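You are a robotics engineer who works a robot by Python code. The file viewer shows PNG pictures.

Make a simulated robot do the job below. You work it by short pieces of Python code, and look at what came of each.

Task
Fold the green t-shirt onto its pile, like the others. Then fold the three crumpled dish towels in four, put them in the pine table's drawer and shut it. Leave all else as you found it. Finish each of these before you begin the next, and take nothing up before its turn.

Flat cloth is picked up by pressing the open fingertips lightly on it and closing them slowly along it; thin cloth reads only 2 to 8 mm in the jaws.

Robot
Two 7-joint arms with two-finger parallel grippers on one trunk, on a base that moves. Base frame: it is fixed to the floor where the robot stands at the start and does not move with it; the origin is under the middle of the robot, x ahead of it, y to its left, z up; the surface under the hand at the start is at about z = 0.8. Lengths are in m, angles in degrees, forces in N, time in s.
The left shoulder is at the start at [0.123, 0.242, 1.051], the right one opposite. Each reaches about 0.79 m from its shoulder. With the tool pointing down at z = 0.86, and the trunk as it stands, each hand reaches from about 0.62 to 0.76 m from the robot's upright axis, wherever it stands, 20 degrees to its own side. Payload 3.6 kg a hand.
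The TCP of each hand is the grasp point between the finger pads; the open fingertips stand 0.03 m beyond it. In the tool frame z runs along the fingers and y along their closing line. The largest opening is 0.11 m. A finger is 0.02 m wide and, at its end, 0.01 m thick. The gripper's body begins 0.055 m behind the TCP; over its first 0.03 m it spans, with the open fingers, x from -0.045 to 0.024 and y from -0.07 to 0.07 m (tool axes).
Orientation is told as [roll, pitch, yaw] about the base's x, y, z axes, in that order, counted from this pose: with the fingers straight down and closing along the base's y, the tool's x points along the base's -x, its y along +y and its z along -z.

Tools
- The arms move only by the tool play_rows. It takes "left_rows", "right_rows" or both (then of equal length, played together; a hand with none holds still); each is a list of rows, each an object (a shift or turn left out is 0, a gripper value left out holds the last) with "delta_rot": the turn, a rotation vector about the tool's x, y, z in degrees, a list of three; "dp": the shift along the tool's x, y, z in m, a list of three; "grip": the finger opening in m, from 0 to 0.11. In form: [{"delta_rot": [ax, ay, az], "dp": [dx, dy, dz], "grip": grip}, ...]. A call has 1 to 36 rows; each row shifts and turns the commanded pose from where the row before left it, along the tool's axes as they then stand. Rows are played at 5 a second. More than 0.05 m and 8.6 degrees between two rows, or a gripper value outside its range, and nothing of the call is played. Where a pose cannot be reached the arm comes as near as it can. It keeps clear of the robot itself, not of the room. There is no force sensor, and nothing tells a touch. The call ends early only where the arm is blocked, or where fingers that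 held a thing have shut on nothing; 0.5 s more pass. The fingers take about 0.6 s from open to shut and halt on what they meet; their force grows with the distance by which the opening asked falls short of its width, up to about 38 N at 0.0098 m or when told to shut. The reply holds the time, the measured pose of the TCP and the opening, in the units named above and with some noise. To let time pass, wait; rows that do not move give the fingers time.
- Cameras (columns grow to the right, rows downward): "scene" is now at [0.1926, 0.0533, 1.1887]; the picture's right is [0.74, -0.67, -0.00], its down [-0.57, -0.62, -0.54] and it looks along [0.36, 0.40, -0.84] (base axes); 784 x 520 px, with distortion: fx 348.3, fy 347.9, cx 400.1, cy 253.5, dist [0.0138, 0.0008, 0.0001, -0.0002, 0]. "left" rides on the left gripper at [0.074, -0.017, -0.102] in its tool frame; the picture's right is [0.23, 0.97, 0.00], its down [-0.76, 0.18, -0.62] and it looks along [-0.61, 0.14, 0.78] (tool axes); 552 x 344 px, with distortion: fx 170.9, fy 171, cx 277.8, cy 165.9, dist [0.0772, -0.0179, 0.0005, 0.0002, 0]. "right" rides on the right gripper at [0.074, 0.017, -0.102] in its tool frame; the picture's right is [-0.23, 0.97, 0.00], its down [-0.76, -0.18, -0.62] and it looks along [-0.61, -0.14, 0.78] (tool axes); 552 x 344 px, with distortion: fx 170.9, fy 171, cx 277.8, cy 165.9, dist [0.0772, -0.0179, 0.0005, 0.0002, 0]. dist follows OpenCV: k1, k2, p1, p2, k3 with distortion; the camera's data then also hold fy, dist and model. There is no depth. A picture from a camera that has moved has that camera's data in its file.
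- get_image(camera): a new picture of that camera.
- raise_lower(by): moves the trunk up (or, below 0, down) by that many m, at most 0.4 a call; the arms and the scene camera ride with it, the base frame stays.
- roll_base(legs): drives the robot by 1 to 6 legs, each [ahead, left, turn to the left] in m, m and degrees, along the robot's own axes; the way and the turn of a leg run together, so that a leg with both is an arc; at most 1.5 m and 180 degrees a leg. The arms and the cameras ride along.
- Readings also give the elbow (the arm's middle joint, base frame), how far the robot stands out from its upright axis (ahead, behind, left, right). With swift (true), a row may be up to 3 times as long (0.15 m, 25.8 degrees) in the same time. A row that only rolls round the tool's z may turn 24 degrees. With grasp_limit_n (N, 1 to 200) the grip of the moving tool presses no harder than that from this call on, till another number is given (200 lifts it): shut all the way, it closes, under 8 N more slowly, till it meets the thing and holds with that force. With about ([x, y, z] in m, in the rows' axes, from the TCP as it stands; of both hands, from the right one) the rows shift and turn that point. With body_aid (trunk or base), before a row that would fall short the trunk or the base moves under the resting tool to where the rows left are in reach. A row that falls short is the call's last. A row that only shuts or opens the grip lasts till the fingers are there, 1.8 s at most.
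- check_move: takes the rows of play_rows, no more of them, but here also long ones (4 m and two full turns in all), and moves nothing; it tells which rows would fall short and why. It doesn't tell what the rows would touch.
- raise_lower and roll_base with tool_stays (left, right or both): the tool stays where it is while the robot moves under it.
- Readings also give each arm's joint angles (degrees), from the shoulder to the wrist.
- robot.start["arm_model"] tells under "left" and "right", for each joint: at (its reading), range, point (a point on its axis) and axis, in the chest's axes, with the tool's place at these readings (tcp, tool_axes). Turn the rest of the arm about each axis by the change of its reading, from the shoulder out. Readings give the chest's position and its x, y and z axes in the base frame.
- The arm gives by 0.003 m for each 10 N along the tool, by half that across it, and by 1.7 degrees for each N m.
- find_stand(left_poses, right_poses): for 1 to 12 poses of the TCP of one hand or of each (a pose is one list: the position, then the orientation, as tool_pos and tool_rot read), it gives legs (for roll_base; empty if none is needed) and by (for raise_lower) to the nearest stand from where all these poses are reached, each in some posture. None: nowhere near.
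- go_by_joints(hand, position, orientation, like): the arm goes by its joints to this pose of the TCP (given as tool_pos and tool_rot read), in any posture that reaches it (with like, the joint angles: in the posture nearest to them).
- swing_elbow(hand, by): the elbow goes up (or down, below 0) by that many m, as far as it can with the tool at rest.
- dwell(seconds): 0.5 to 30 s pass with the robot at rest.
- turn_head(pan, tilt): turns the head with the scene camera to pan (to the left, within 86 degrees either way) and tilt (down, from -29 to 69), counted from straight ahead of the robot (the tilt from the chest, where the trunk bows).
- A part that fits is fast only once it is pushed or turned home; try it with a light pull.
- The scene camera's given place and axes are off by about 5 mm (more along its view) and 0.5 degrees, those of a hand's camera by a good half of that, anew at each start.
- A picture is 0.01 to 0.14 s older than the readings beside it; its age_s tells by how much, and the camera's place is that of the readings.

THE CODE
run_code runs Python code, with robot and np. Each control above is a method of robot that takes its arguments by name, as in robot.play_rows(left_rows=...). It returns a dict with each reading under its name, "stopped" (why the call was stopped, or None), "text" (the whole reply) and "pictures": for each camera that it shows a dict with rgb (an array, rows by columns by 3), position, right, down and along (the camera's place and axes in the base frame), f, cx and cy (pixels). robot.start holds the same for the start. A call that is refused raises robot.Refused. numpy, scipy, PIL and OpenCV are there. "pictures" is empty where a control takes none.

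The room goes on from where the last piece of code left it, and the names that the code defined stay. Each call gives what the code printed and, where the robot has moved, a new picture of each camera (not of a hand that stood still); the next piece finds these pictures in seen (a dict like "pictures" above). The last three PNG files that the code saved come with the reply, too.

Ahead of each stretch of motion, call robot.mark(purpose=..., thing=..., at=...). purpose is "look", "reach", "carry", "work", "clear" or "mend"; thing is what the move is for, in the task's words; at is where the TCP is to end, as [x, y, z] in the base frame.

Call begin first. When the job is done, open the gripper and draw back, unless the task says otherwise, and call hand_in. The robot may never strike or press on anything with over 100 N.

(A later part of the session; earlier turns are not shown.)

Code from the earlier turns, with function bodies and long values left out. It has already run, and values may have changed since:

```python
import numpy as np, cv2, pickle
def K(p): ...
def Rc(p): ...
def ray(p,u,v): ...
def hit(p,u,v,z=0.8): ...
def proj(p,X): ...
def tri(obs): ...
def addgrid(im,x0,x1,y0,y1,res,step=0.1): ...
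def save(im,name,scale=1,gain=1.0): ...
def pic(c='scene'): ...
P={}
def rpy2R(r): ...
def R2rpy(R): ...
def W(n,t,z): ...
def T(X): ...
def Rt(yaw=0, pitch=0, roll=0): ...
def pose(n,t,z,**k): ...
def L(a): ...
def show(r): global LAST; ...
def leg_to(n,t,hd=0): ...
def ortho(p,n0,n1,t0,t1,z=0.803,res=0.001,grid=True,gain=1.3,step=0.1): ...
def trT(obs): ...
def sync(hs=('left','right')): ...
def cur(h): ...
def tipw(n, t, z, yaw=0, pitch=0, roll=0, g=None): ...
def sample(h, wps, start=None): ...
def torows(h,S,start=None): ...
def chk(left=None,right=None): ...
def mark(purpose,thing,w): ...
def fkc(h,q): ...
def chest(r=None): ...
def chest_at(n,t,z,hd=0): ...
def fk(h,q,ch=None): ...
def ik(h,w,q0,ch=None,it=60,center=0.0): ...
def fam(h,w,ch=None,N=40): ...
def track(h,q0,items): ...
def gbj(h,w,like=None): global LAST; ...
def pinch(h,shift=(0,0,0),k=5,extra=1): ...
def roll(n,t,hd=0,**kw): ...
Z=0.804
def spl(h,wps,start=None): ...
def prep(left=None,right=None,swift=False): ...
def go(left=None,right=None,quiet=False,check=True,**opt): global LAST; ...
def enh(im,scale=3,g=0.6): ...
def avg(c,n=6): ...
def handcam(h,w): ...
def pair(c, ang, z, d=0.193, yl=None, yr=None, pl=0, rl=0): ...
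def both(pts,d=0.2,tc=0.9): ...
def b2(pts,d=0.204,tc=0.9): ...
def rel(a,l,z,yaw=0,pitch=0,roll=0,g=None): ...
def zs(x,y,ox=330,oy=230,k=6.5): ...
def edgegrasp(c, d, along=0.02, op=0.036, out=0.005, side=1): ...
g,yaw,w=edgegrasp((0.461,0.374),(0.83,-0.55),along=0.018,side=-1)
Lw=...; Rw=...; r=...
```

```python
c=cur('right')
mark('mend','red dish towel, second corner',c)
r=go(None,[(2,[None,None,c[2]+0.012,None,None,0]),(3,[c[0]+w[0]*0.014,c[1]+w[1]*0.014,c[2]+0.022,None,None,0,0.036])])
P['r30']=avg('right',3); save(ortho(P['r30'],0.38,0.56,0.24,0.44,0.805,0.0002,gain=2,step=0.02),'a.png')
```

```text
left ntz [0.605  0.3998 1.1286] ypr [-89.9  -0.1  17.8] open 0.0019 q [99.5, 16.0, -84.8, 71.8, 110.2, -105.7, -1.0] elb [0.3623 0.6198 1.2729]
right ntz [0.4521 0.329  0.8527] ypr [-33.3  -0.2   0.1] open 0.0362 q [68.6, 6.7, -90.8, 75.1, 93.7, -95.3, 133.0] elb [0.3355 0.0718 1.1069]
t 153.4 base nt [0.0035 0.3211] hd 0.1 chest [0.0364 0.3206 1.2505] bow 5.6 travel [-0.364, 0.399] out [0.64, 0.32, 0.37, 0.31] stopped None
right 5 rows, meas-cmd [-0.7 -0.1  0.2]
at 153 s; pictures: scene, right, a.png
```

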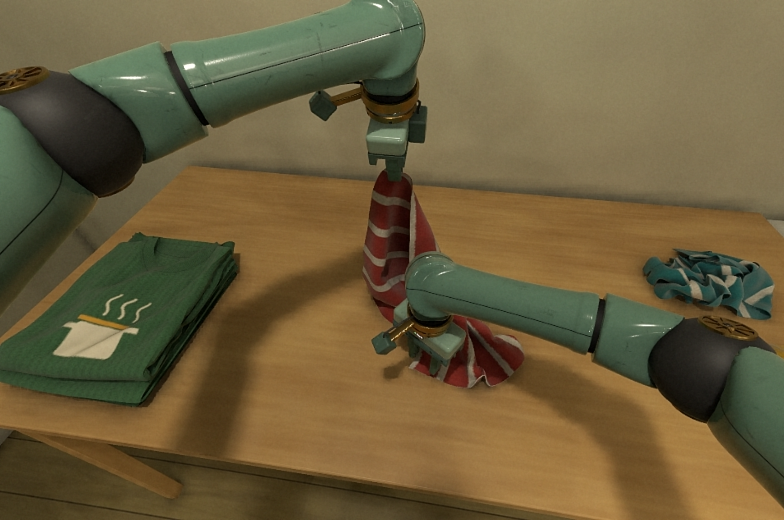

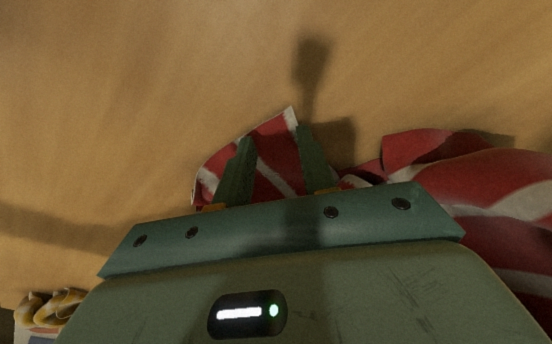

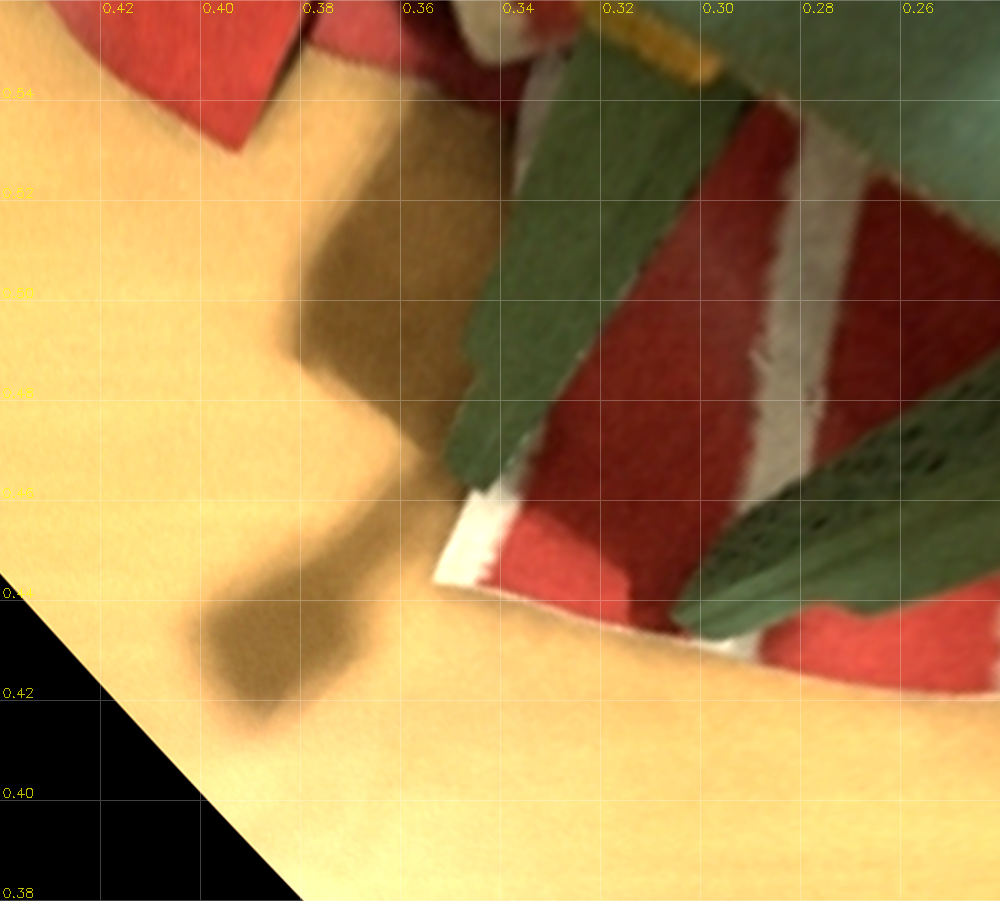

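```python
g,yaw,w=edgegrasp((0.4435,0.353),(0.95,-0.3),along=0.019,out=0.001,side=-1);print(g,yaw)
r=go(None,[(3,tipw(g[0],g[1],0.814,yaw,0,0.3,0.036)),(2,tipw(g[0],g[1],0.801,yaw,0,0.3,0.036))])
r=go(None,pinch('right',(w[0]*0.012,w[1]*0.012,0),k=5))
if r['right_opening']>0.001:
    mark('work','red dish towel, spread it',tipw(0.45,0.12,1.17))
    Rw=[(3,tipw(0.45,0.31,0.87,-5,0,0)),(6,tipw(0.45,0.21,1.05,42,0,0)),(7,tipw(0.45,0.12,1.17,90,0,0))]
    Lw=[(3,tipw(0.60,0.42,1.11,-90,0,15)),(6,tipw(0.52,0.48,1.15,-90,0,6)),(7,tipw(0.45,0.52,1.17,-90,0,0))]
    r=go(Lw,Rw)
```

```text
[0.4565 0.3311] -17.52556837372287
left ntz [0.6044 0.3995 1.1291] ypr [-89.9  -0.2  17.9] open 0.0019 q [99.5, 16.0, -84.8, 71.8, 110.2, -105.6, -1.0] elb [0.3623 0.6198 1.2729]
right ntz [0.4561 0.3308 0.8332] ypr [-17.4  -0.1   0.2] open 0.0364 q [66.4, 5.0, -90.4, 70.4, 91.1, -93.0, 113.6] elb [0.3295 0.0807 1.096 ]
t 154.9 base nt [0.0035 0.3211] hd 0.1 chest [0.0358 0.3204 1.2504] bow 5.5 travel [-0.364, 0.399] out [0.64, 0.32, 0.37, 0.31] stopped None
right 6 rows, meas-cmd [-0.3 -0.2  2.2]
left ntz [0.6046 0.3999 1.1288] ypr [-89.9  -0.1  17.9] open 0.0019 q [99.5, 16.0, -84.8, 71.8, 110.2, -105.6, -1.0] elb [0.3623 0.6198 1.2729]
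right ntz [0.4527 0.3206 0.8331] ypr [-17.2  -0.1   0.5] open 0.0019 q [66.3, 7.4, -90.5, 73.6, 90.8, -92.9, 114.1] elb [0.3291 0.0672 1.0951]
t 156.2 base nt [0.0035 0.3211] hd 0.1 chest [0.0361 0.3207 1.2503] bow 5.5 travel [-0.364, 0.399] out [0.64, 0.32, 0.37, 0.32] stopped None
right 6 rows, meas-cmd [-0.1  1.1  2.1]
left ntz [0.4498 0.5201 1.1995] ypr [-89.9  -0.1   0.1] open 0.0019 q [116.8, 43.1, -91.1, 102.9, 151.0, -123.5, 14.2] elb [0.2881 0.7531 1.334 ]
right ntz [0.4495 0.1203 1.2007] ypr [90.1  0.1  0.1] open 0.0019 q [107.0, 42.5, -77.9, 102.8, 154.5, -136.5, 24.5] elb [ 0.2997 -0.1111  1.3001]
t 160.1 base nt [0.0035 0.3211] hd 0.1 chest [0.0377 0.3204 1.2469] bow 5.7 travel [-0.364, 0.399] out [0.51, 0.32, 0.5, 0.5] stopped None
left 17 rows, meas-cmd [-0.2  0.1 -0.5]
right 17 rows, meas-cmd [-0.5  0.3  0.7]
at 160 s; pictures: scene, right, left
```

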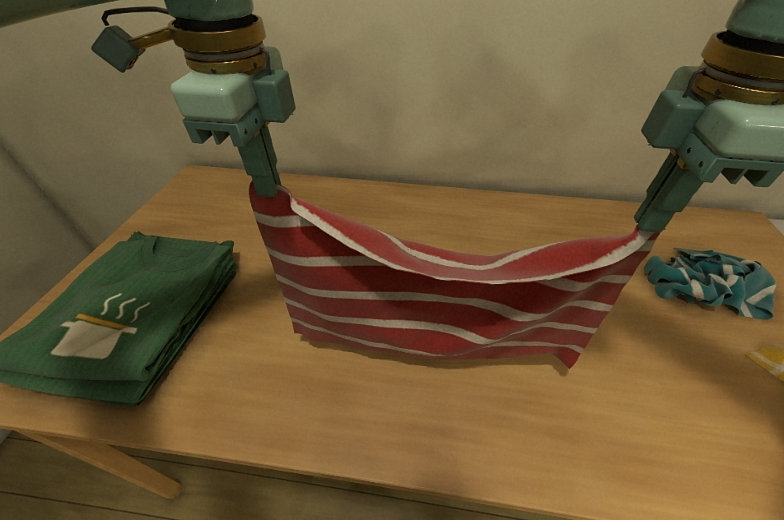

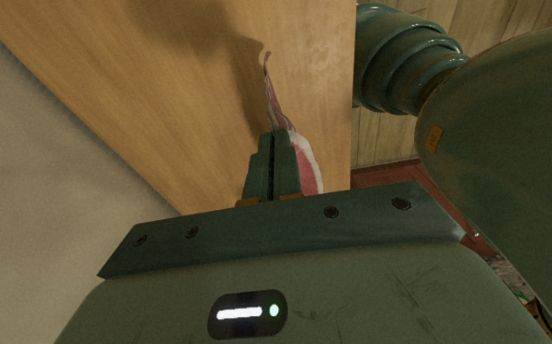

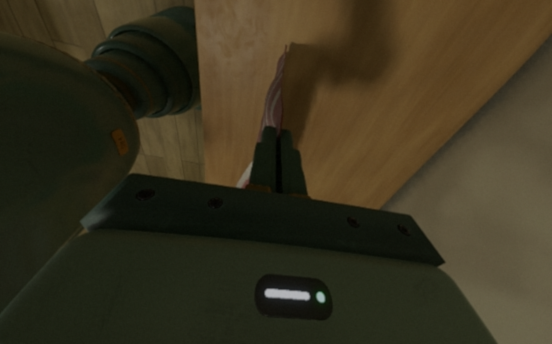

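```python
P['s31']=avg('scene',6);P['r31']=avg('right',4);P['l31']=avg('left',4)
save(enh(P['s31']['rgb'][150:400,220:690],3.4,0.8),'a.png')
save(np.hstack([enh(P['l31']['rgb'][20:200,210:340],6),enh(P['r31']['rgb'][20:200,220:350],6)]),'b.png')
a=trT([(P['s31'],571,369),(P['r31'],269,52)]); b=trT([(P['s31'],301,340),(P['l31'],290,44)]); print(np.linalg.norm(a-b))
```

```text
[0.4601 0.085  0.8421] [array([-0.9, -0.8]), array([ 0.4, -0.8])]
[0.4665 0.569  0.8103] [array([ 0.8, -0.5]), array([-0.3, -0.8])]
0.4850987551351058
at 163 s; pictures: a.png, b.png
```

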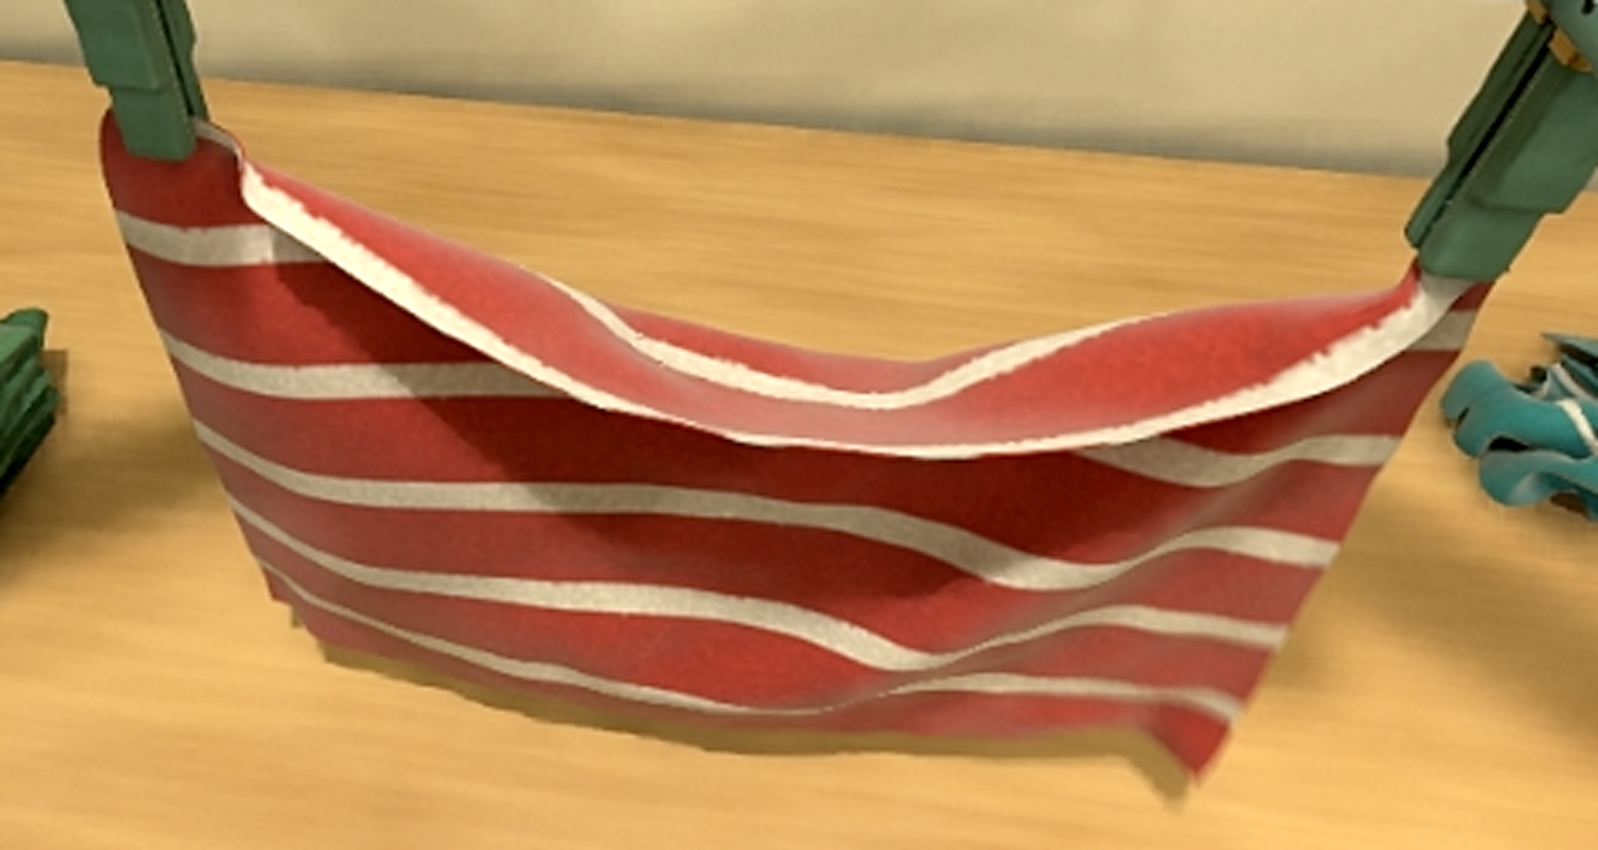

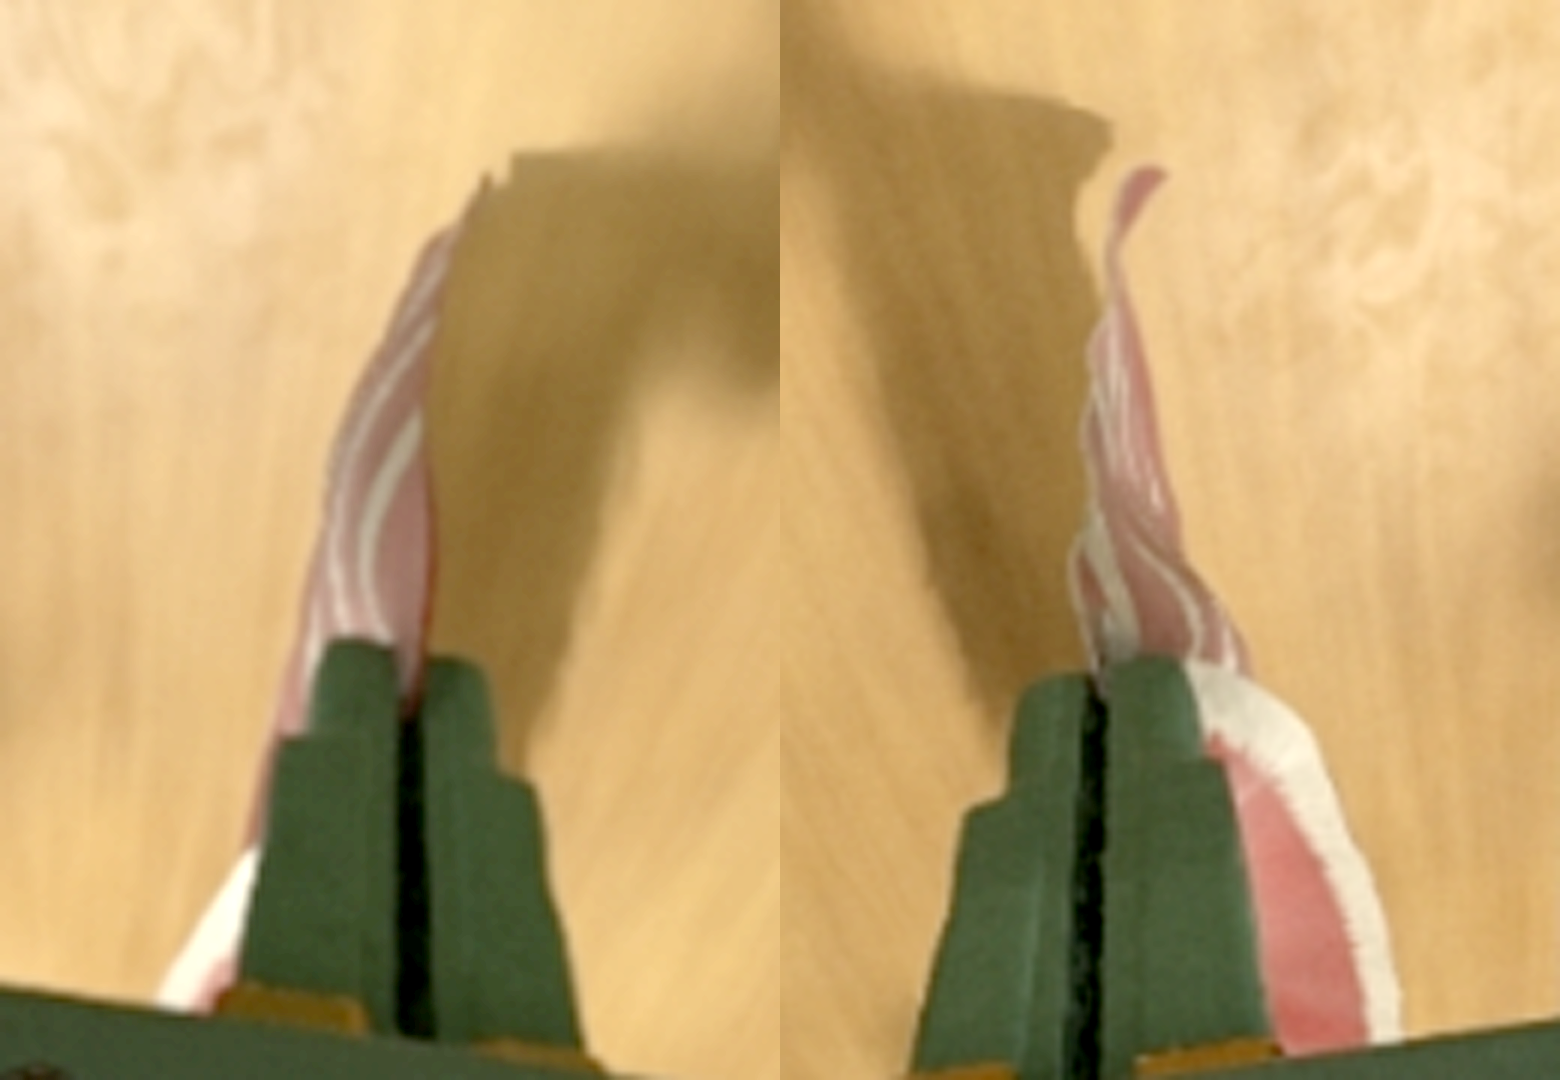

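```python
def hang(pts,d,tc):
    # pts: (rows,n,height over table,lean,grip)
    Lw=[(p[0],tipw(p[1],tc+d/2,Z+p[2],-90,0,p[3],p[4] if len(p)>4 else None)) for p in pts]
    Rw=[(p[0],tipw(p[1],tc-d/2,Z+p[2],90,0,-p[3],p[4] if len(p)>4 else None)) for p in pts]
    return Lw,Rw
Lw,Rw=hang([(5,0.585,0.365,10),(2,0.59,0.34,12),(3,0.515,0.295,12),(3,0.425,0.23,8),(4,0.335,0.16,0)],0.444,0.32)
mark('work','red dish towel, fold in half',tipw(0.53,0.1,Z+0.015))
r=go(Lw,Rw)
P['s32']=avg('scene',4);P['r32']=avg('right',3);P['l32']=avg('left',3)
save(ortho(P['s32'],0.25,0.75,0.0,0.65,0.804,0.0005,gain=1.6,step=0.05),'a.png')
```

```text
left ntz [0.3342 0.5417 0.9941] ypr [-90.    0.1  -0.1] open 0.0019 q [85.9, 58.8, -93.6, 134.6, 110.2, -102.6, 18.4] elb [0.2399 0.8136 1.215 ]
right ntz [0.334  0.0981 0.9941] ypr [90.  -0.  -0.3] open 0.0019 q [65.0, 57.5, -70.3, 134.9, 114.1, -119.0, 24.0] elb [ 0.2252 -0.1693  1.16  ]
t 166.9 base nt [0.0035 0.3211] hd 0.1 chest [0.0367 0.3205 1.2497] bow 5.6 travel [-0.364, 0.399] out [0.39, 0.32, 0.56, 0.56] stopped None
left 17 rows, meas-cmd [-0.8 -0.3  0.1]
right 17 rows, meas-cmd [-1.   0.1  0.1]
at 167 s; pictures: scene, right, left, a.png
```

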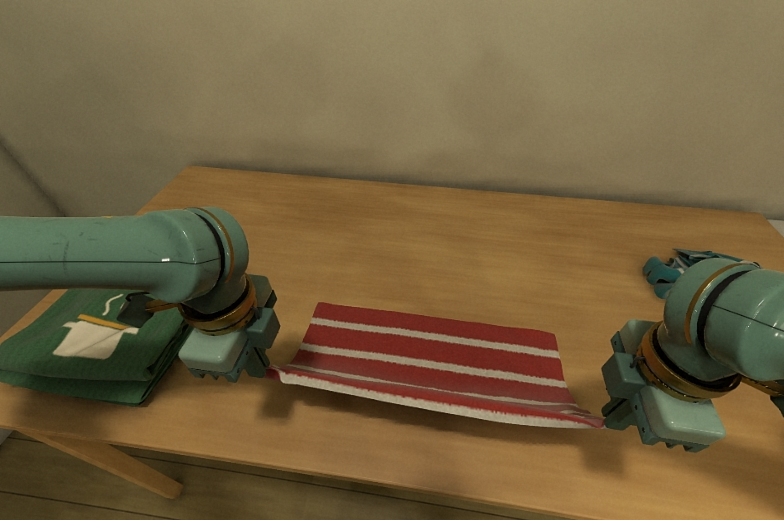

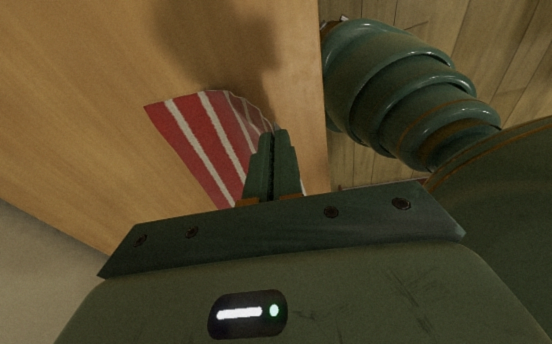

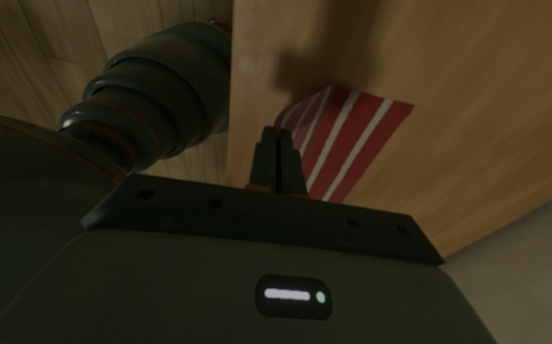

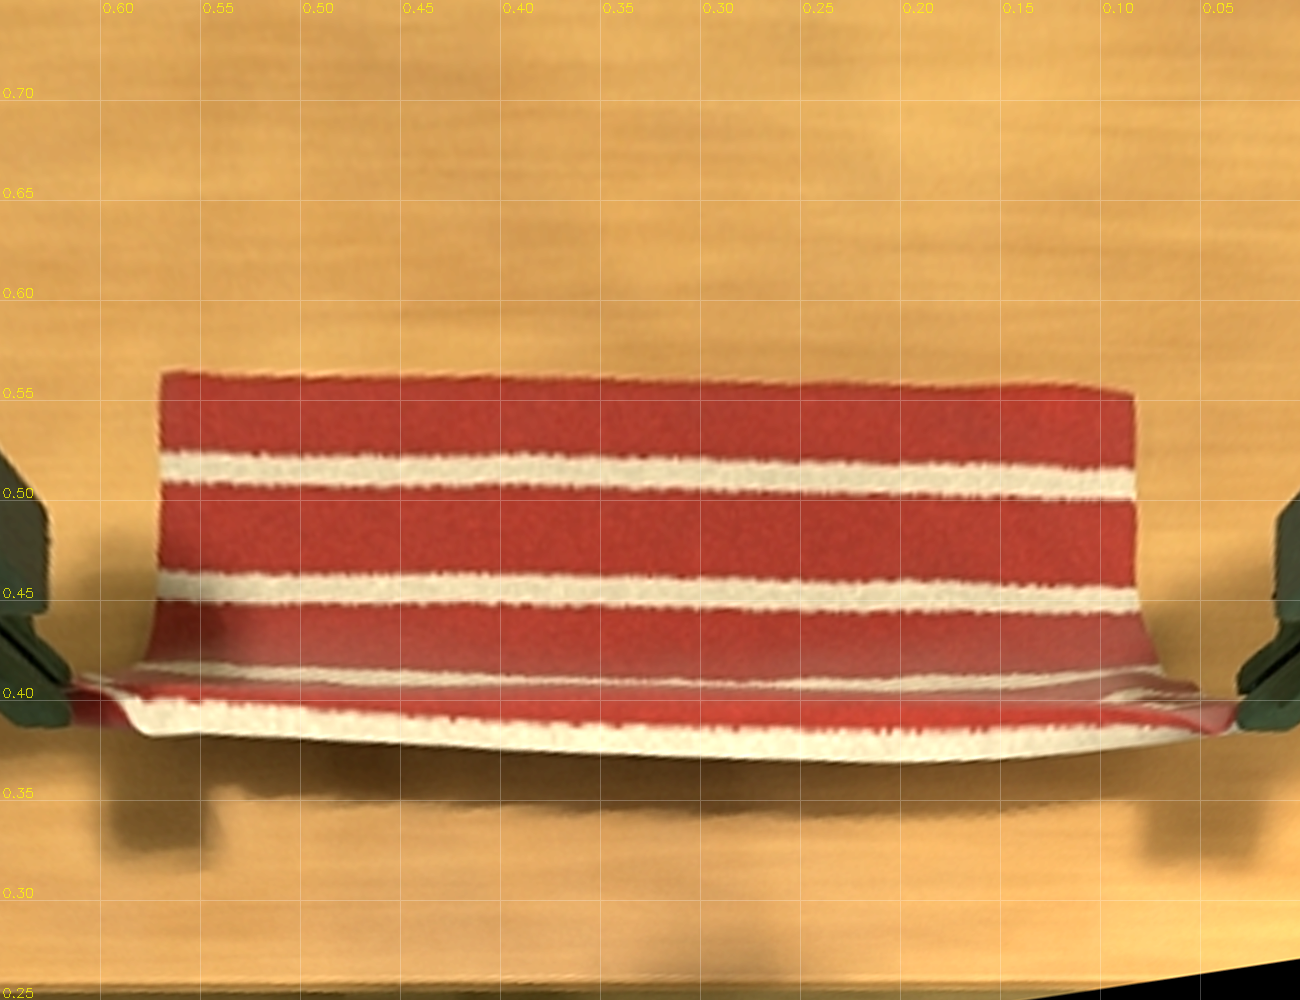

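```python
print(T(hit(P['r32'],144,106,0.804)),T(hit(P['l32'],414,105,0.804)))
Lw,Rw=hang([(3,0.405,0.125,-5),(3,0.48,0.062,-10),(4,0.527,0.014,-15)],0.446,0.32)
r=go(Lw,Rw)
P['s33']=avg('scene',4);P['r33']=avg('right',3);P['l33']=avg('left',3)
save(ortho(P['s33'],0.25,0.75,0.0,0.65,0.806,0.0005,gain=1.6,step=0.05),'a.png')
save(np.hstack([enh(P['l33']['rgb'][40:220,130:400],3),enh(P['r33']['rgb'][40:220,150:420],3)]),'b.png')
```

```text
[0.5588 0.0775 0.804 ] [0.5573 0.5639 0.804 ]
left ntz [0.5337 0.5421 0.8471] ypr [-90.   -0.  -15.2] open 0.0019 q [72.3, 21.2, -88.0, 48.4, 116.6, -101.7, -31.1] elb [0.3324 0.6475 1.131 ]
right ntz [0.5339 0.0965 0.8473] ypr [89.9  0.2 14.8] open 0.0019 q [63.2, 19.8, -64.6, 49.1, 102.7, -113.8, -27.5] elb [ 0.318  -0.0024  1.098 ]
t 169.6 base nt [0.0035 0.3211] hd 0.1 chest [0.0364 0.3204 1.251 ] bow 5.5 travel [-0.364, 0.399] out [0.64, 0.32, 0.39, 0.4] stopped None
left 10 rows, meas-cmd [-1.1 -0.9  0.1]
right 10 rows, meas-cmd [-0.9 -0.5  0.3]
at 170 s; pictures: scene, right, left, a.png, b.png
```

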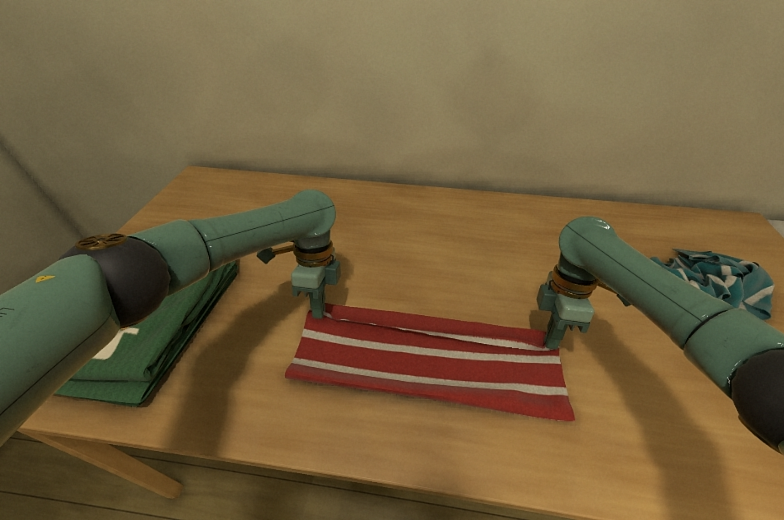

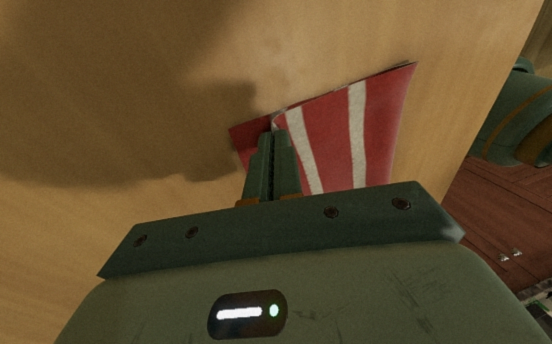

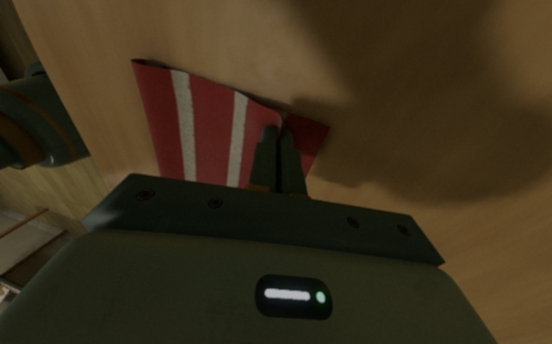

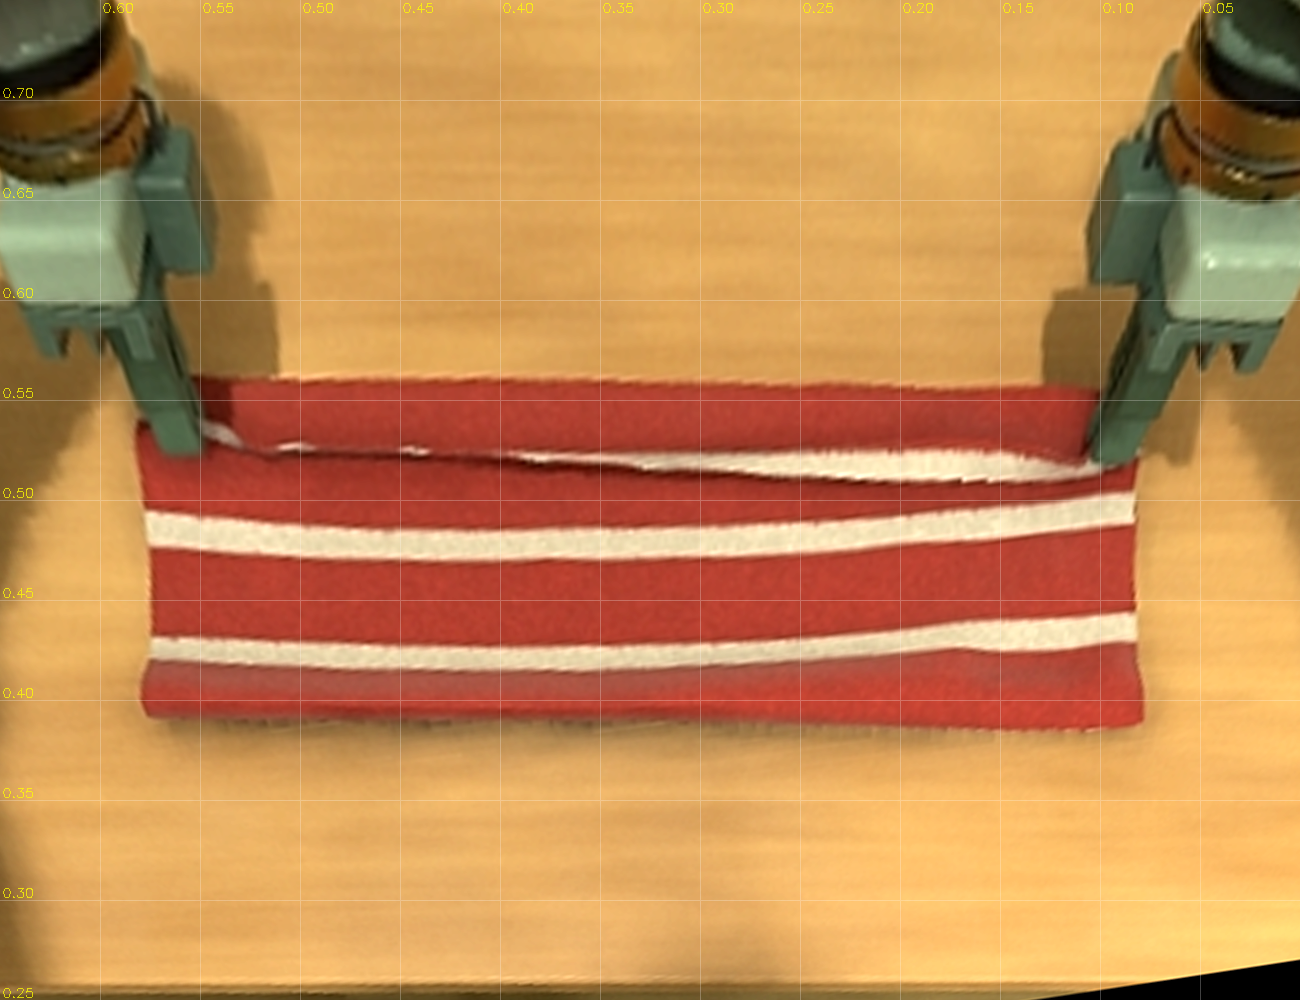

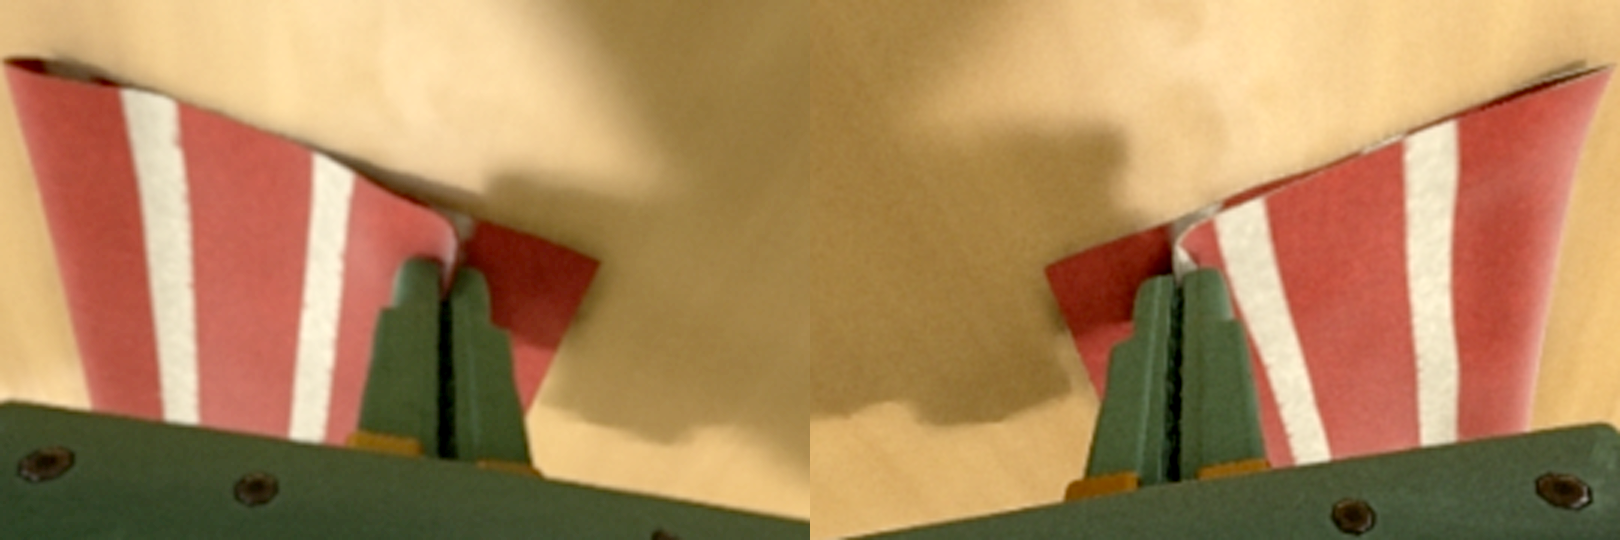

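```python
Lw,Rw=hang([(3,0.541,0.014,-8,0.026),(3,0.578,0.011,4,0.026),(3,0.58,0.06,4,0.036)],0.446,0.32)
mark('clear','red dish towel',Lw[-1][1])
r=go(Lw,Rw)
P['s34']=avg('scene',4);P['r34']=avg('right',3);P['l34']=avg('left',3)
save(ortho(P['s34'],0.25,0.75,0.0,0.65,0.806,0.0005,gain=1.6,step=0.05),'a.png')
save(np.hstack([ortho(P['l34'],0.33,0.63,0.42,0.64,0.806,0.0003,gain=2.2,step=0.02),ortho(P['r34'],0.33,0.63,0.0,0.22,0.806,0.0003,gain=1.8,step=0.02)]),'b.png')
```

```text
left ntz [0.5765 0.5432 0.8939] ypr [-89.9  -0.    4.1] open 0.036 q [75.5, 29.9, -86.3, 66.8, 99.6, -88.2, -25.6] elb [0.3238 0.6922 1.1532]
right ntz [0.5771 0.097  0.894 ] ypr [90.1 -0.1 -4.1] open 0.0355 q [63.6, 26.9, -63.0, 66.5, 89.5, -102.5, -24.8] elb [ 0.3093 -0.0394  1.1072]
t 171.8 base nt [0.0035 0.3211] hd 0.1 chest [0.0363 0.3203 1.251 ] bow 5.5 travel [-0.364, 0.399] out [0.63, 0.32, 0.44, 0.44] stopped None
left 9 rows, meas-cmd [-1.4  0.2 -0. ]
right 9 rows, meas-cmd [-0.8 -0.   0.1]
at 172 s; pictures: scene, right, left, a.png, b.png
```

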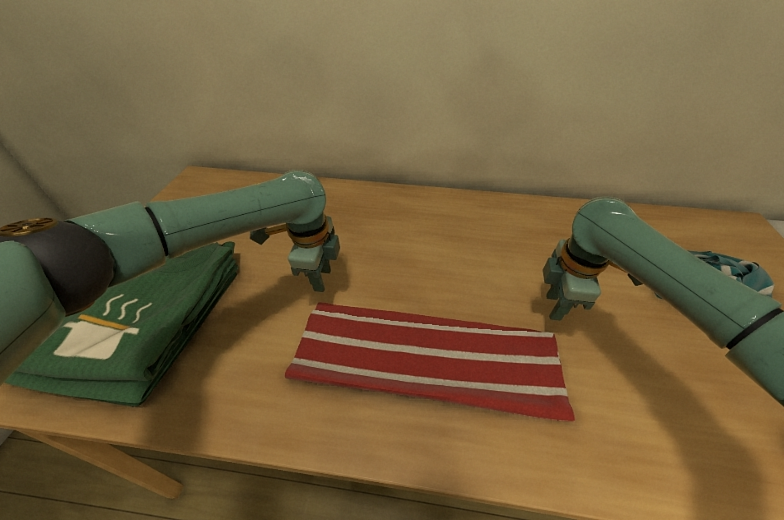

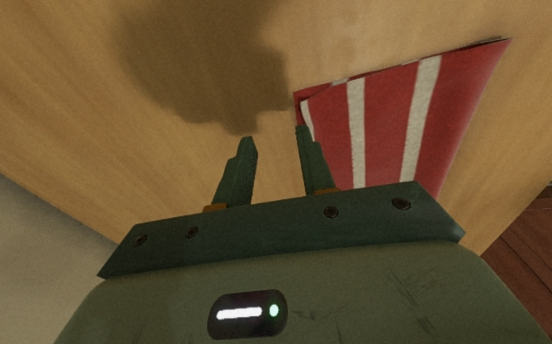

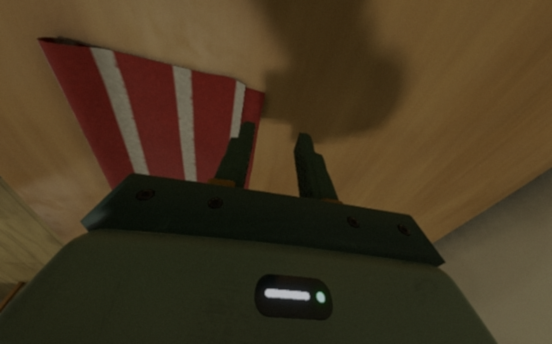

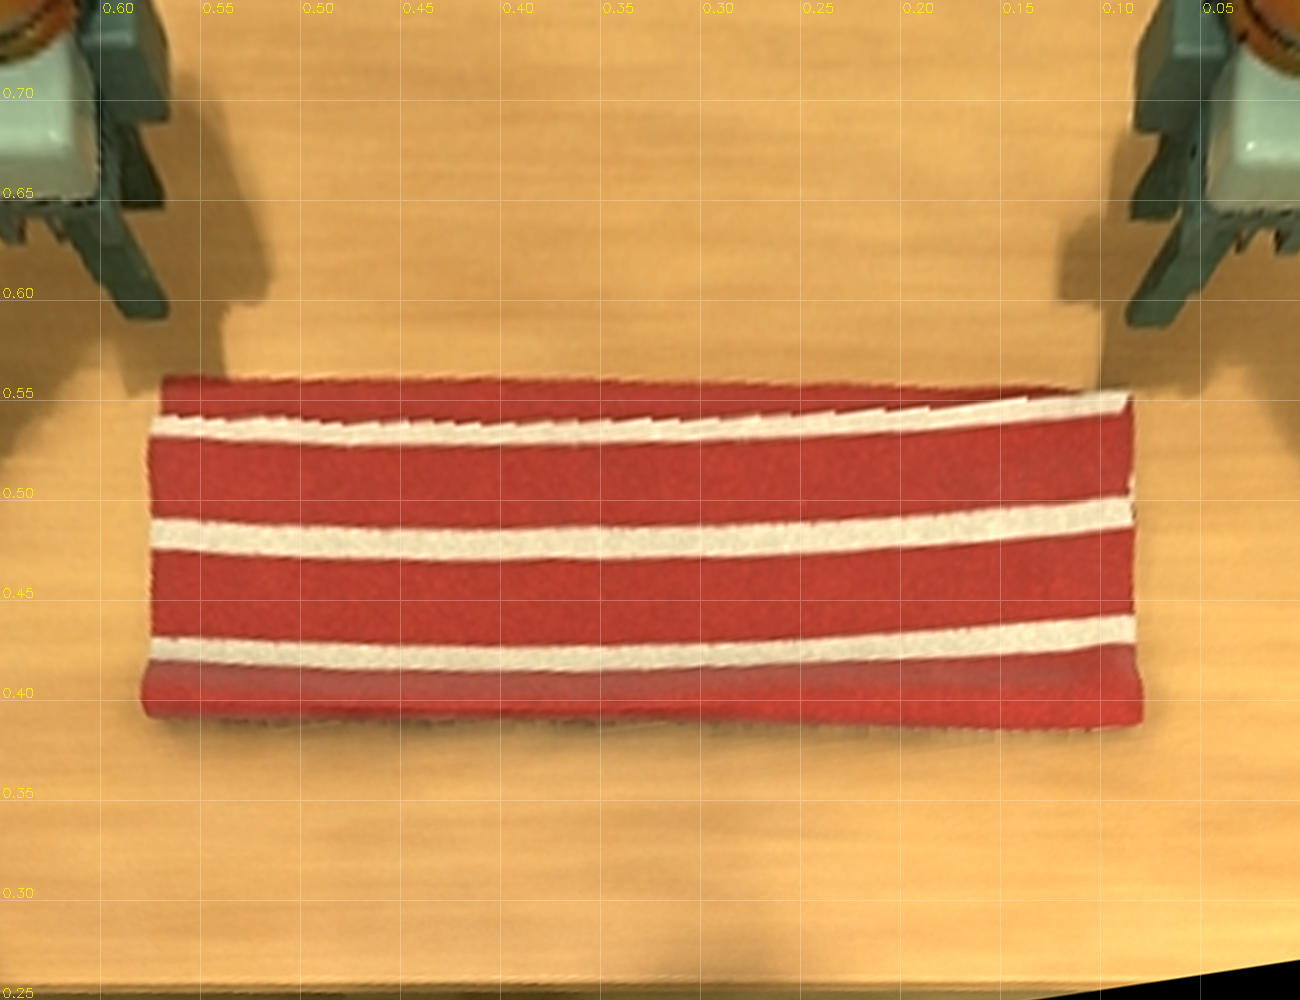

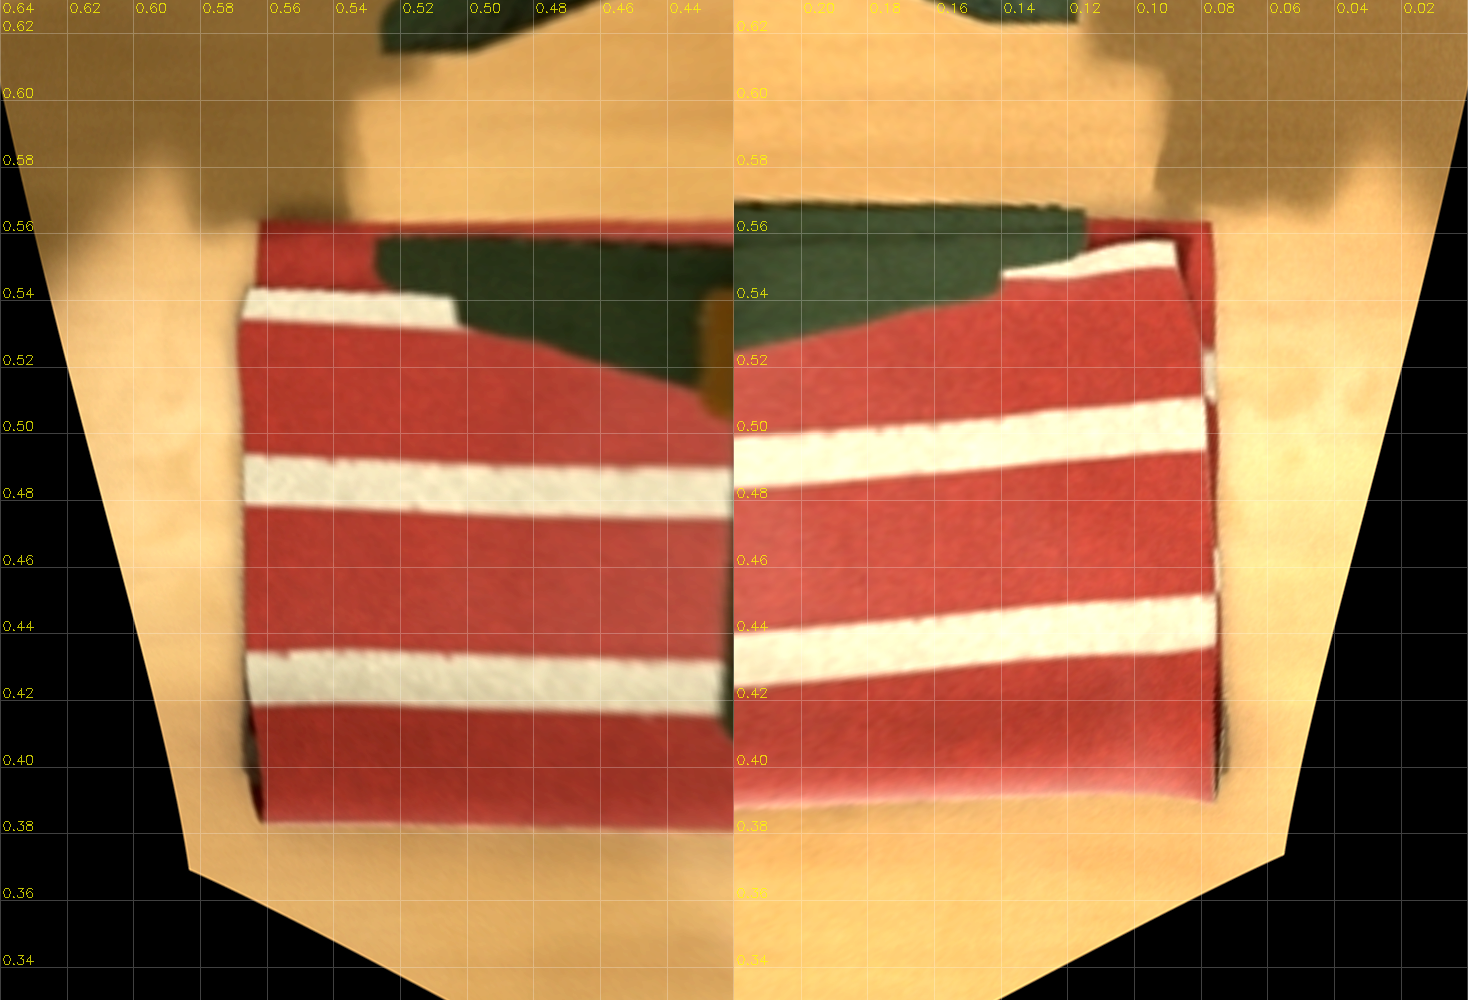

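```python
Rw=[(6,tipw(0.52,0.098,Z+0.055,42,0,0,0.032)),(6,tipw(0.485,0.098,Z+0.02,0,0,0,0.032)),(2,tipw(0.485,0.098,0.8015,0,0,0,0.032))]
Lw=[(13,rel(0.42,0.33,1.0,-20,0,0,0.036))]
mark('reach','red dish towel, end of the strip',Rw[-1][1])
r=go(Lw,Rw)
mark('work','red dish towel, fold in four',tipw(0.485,0.534,Z+0.016))
r=go(None,pinch('right',(0,0.013,0),k=4))
if r['right_opening']>0.0025:
    r=go(None,[(2,tipw(0.485,0.122,Z+0.04)),(4,tipw(0.485,0.185,Z+0.135))])
P['s35']=avg('scene',3);P['r35']=avg('right',3)
save(enh(P['r35']['rgb'][0:220,130:480],4),'b.png')
```

```text
left ntz [0.4215 0.6513 1.0304] ypr [-19.8   0.1   0. ] open 0.036 q [93.0, 67.4, -92.4, 113.7, 119.8, -103.9, 59.2] elb [0.202  0.8393 1.242 ]
right ntz [0.4843 0.0984 0.8342] ypr [ 0.1 -0.1 -0.1] open 0.0326 q [53.7, 35.6, -67.8, 84.1, 88.0, -99.2, 74.4] elb [ 0.2638 -0.0812  1.078 ]
t 175.2 base nt [0.0035 0.3211] hd 0.1 chest [0.0355 0.3205 1.251 ] bow 5.5 travel [-0.364, 0.399] out [0.54, 0.32, 0.59, 0.48] stopped None
left 15 rows, meas-cmd [-1.5 -0.4  0.4]
right 15 rows, meas-cmd [-0.7  0.4  2.7]
left ntz [0.4217 0.6514 1.0304] ypr [-19.8   0.1   0. ] open 0.036 q [93.0, 67.4, -92.4, 113.7, 119.8, -103.9, 59.1] elb [0.202  0.8393 1.242 ]
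right ntz [0.4849 0.11   0.8344] ypr [-0.  -0.  -0.2] open 0.0002 q [54.1, 34.1, -68.3, 83.9, 87.7, -99.7, 76.0] elb [ 0.2679 -0.074   1.076 ]
t 176.4 base nt [0.0035 0.3211] hd 0.1 chest [0.0357 0.3204 1.2509] bow 5.5 travel [-0.364, 0.399] out [0.54, 0.32, 0.59, 0.47] stopped None
right 5 rows, meas-cmd [-0.1 -1.   2.9]
at 177 s; pictures: scene, right, left, b.png
```

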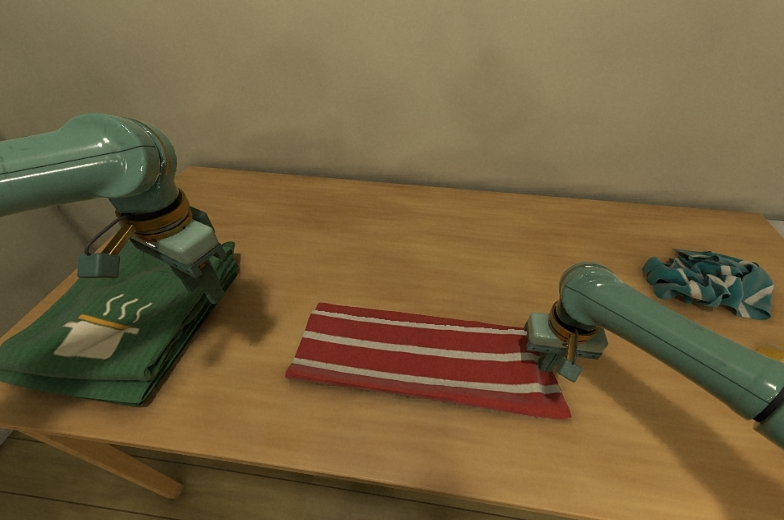

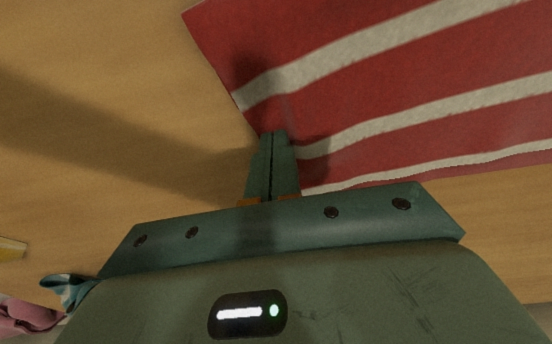

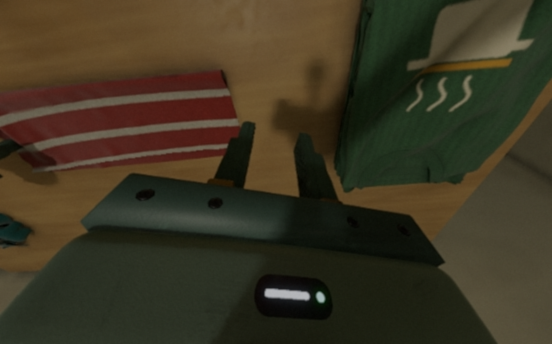

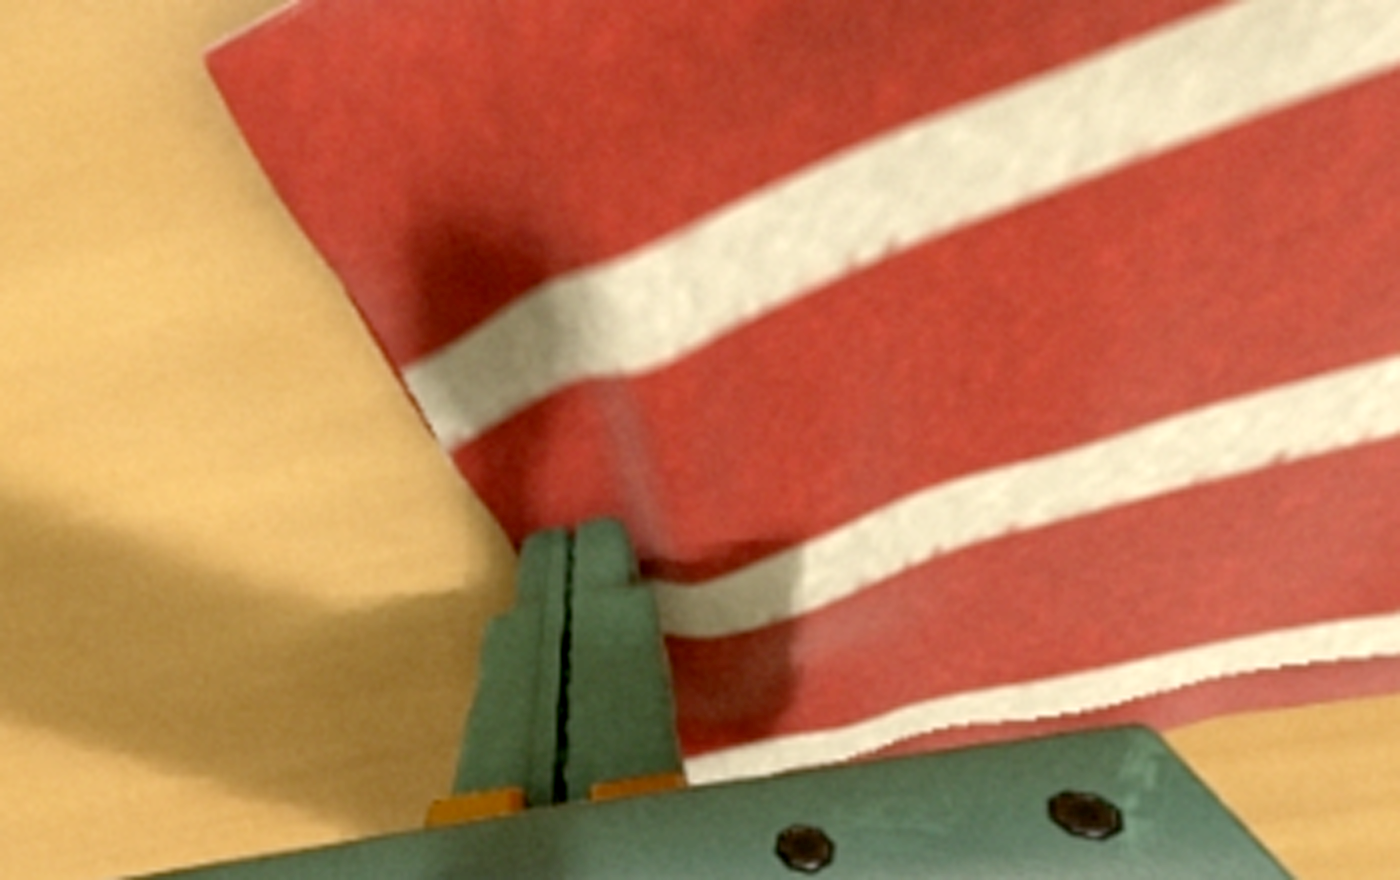

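```python
mark('mend','red dish towel, end of the strip',cur('right'))
r=go(None,[(4,tipw(0.485,0.102,0.8015,0,0,0,0.04)),(2,tipw(0.485,0.102,0.798,0,0,-0.6,0.04))])
P['r35']=avg('right',2); a=enh(P['r35']['rgb'][0:220,130:480],3)
r=go(None,pinch('right',(0,0.010,0),k=7))
P['r36']=avg('right',2)
save(np.vstack([a,enh(P['r36']['rgb'][0:220,130:480],3)]),'b.png')
```

```text
left ntz [0.4212 0.652  1.0304] ypr [-19.8   0.1   0. ] open 0.036 q [93.0, 67.4, -92.4, 113.7, 119.8, -103.9, 59.1] elb [0.202  0.8393 1.242 ]
right ntz [0.4845 0.1039 0.8337] ypr [ 0.  -0.1 -0.5] open 0.0398 q [53.9, 34.7, -68.2, 83.8, 87.7, -99.7, 75.3] elb [ 0.2662 -0.0765  1.0769]
t 178.0 base nt [0.0035 0.3211] hd 0.1 chest [0.0351 0.3213 1.251 ] bow 5.5 travel [-0.364, 0.399] out [0.54, 0.32, 0.59, 0.47] stopped None
right 6 rows, meas-cmd [-0.5  1.6  5.7]
left ntz [0.4212 0.6513 1.0305] ypr [-19.8   0.1   0. ] open 0.036 q [93.0, 67.4, -92.4, 113.7, 119.8, -103.9, 59.1] elb [0.202  0.8393 1.242 ]
right ntz [0.4854 0.1104 0.834 ] ypr [-0.2  0.4 -1.1] open 0.0024 q [54.2, 33.8, -68.6, 83.9, 87.0, -100.2, 77.0] elb [ 0.2685 -0.0719  1.0762]
t 179.6 base nt [0.0035 0.3211] hd 0.1 chest [0.0352 0.3207 1.251 ] bow 5.5 travel [-0.364, 0.399] out [0.54, 0.32, 0.59, 0.47] stopped None
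right 8 rows, meas-cmd [ 0.4 -1.9  6. ]
at 180 s; pictures: scene, b.png
```

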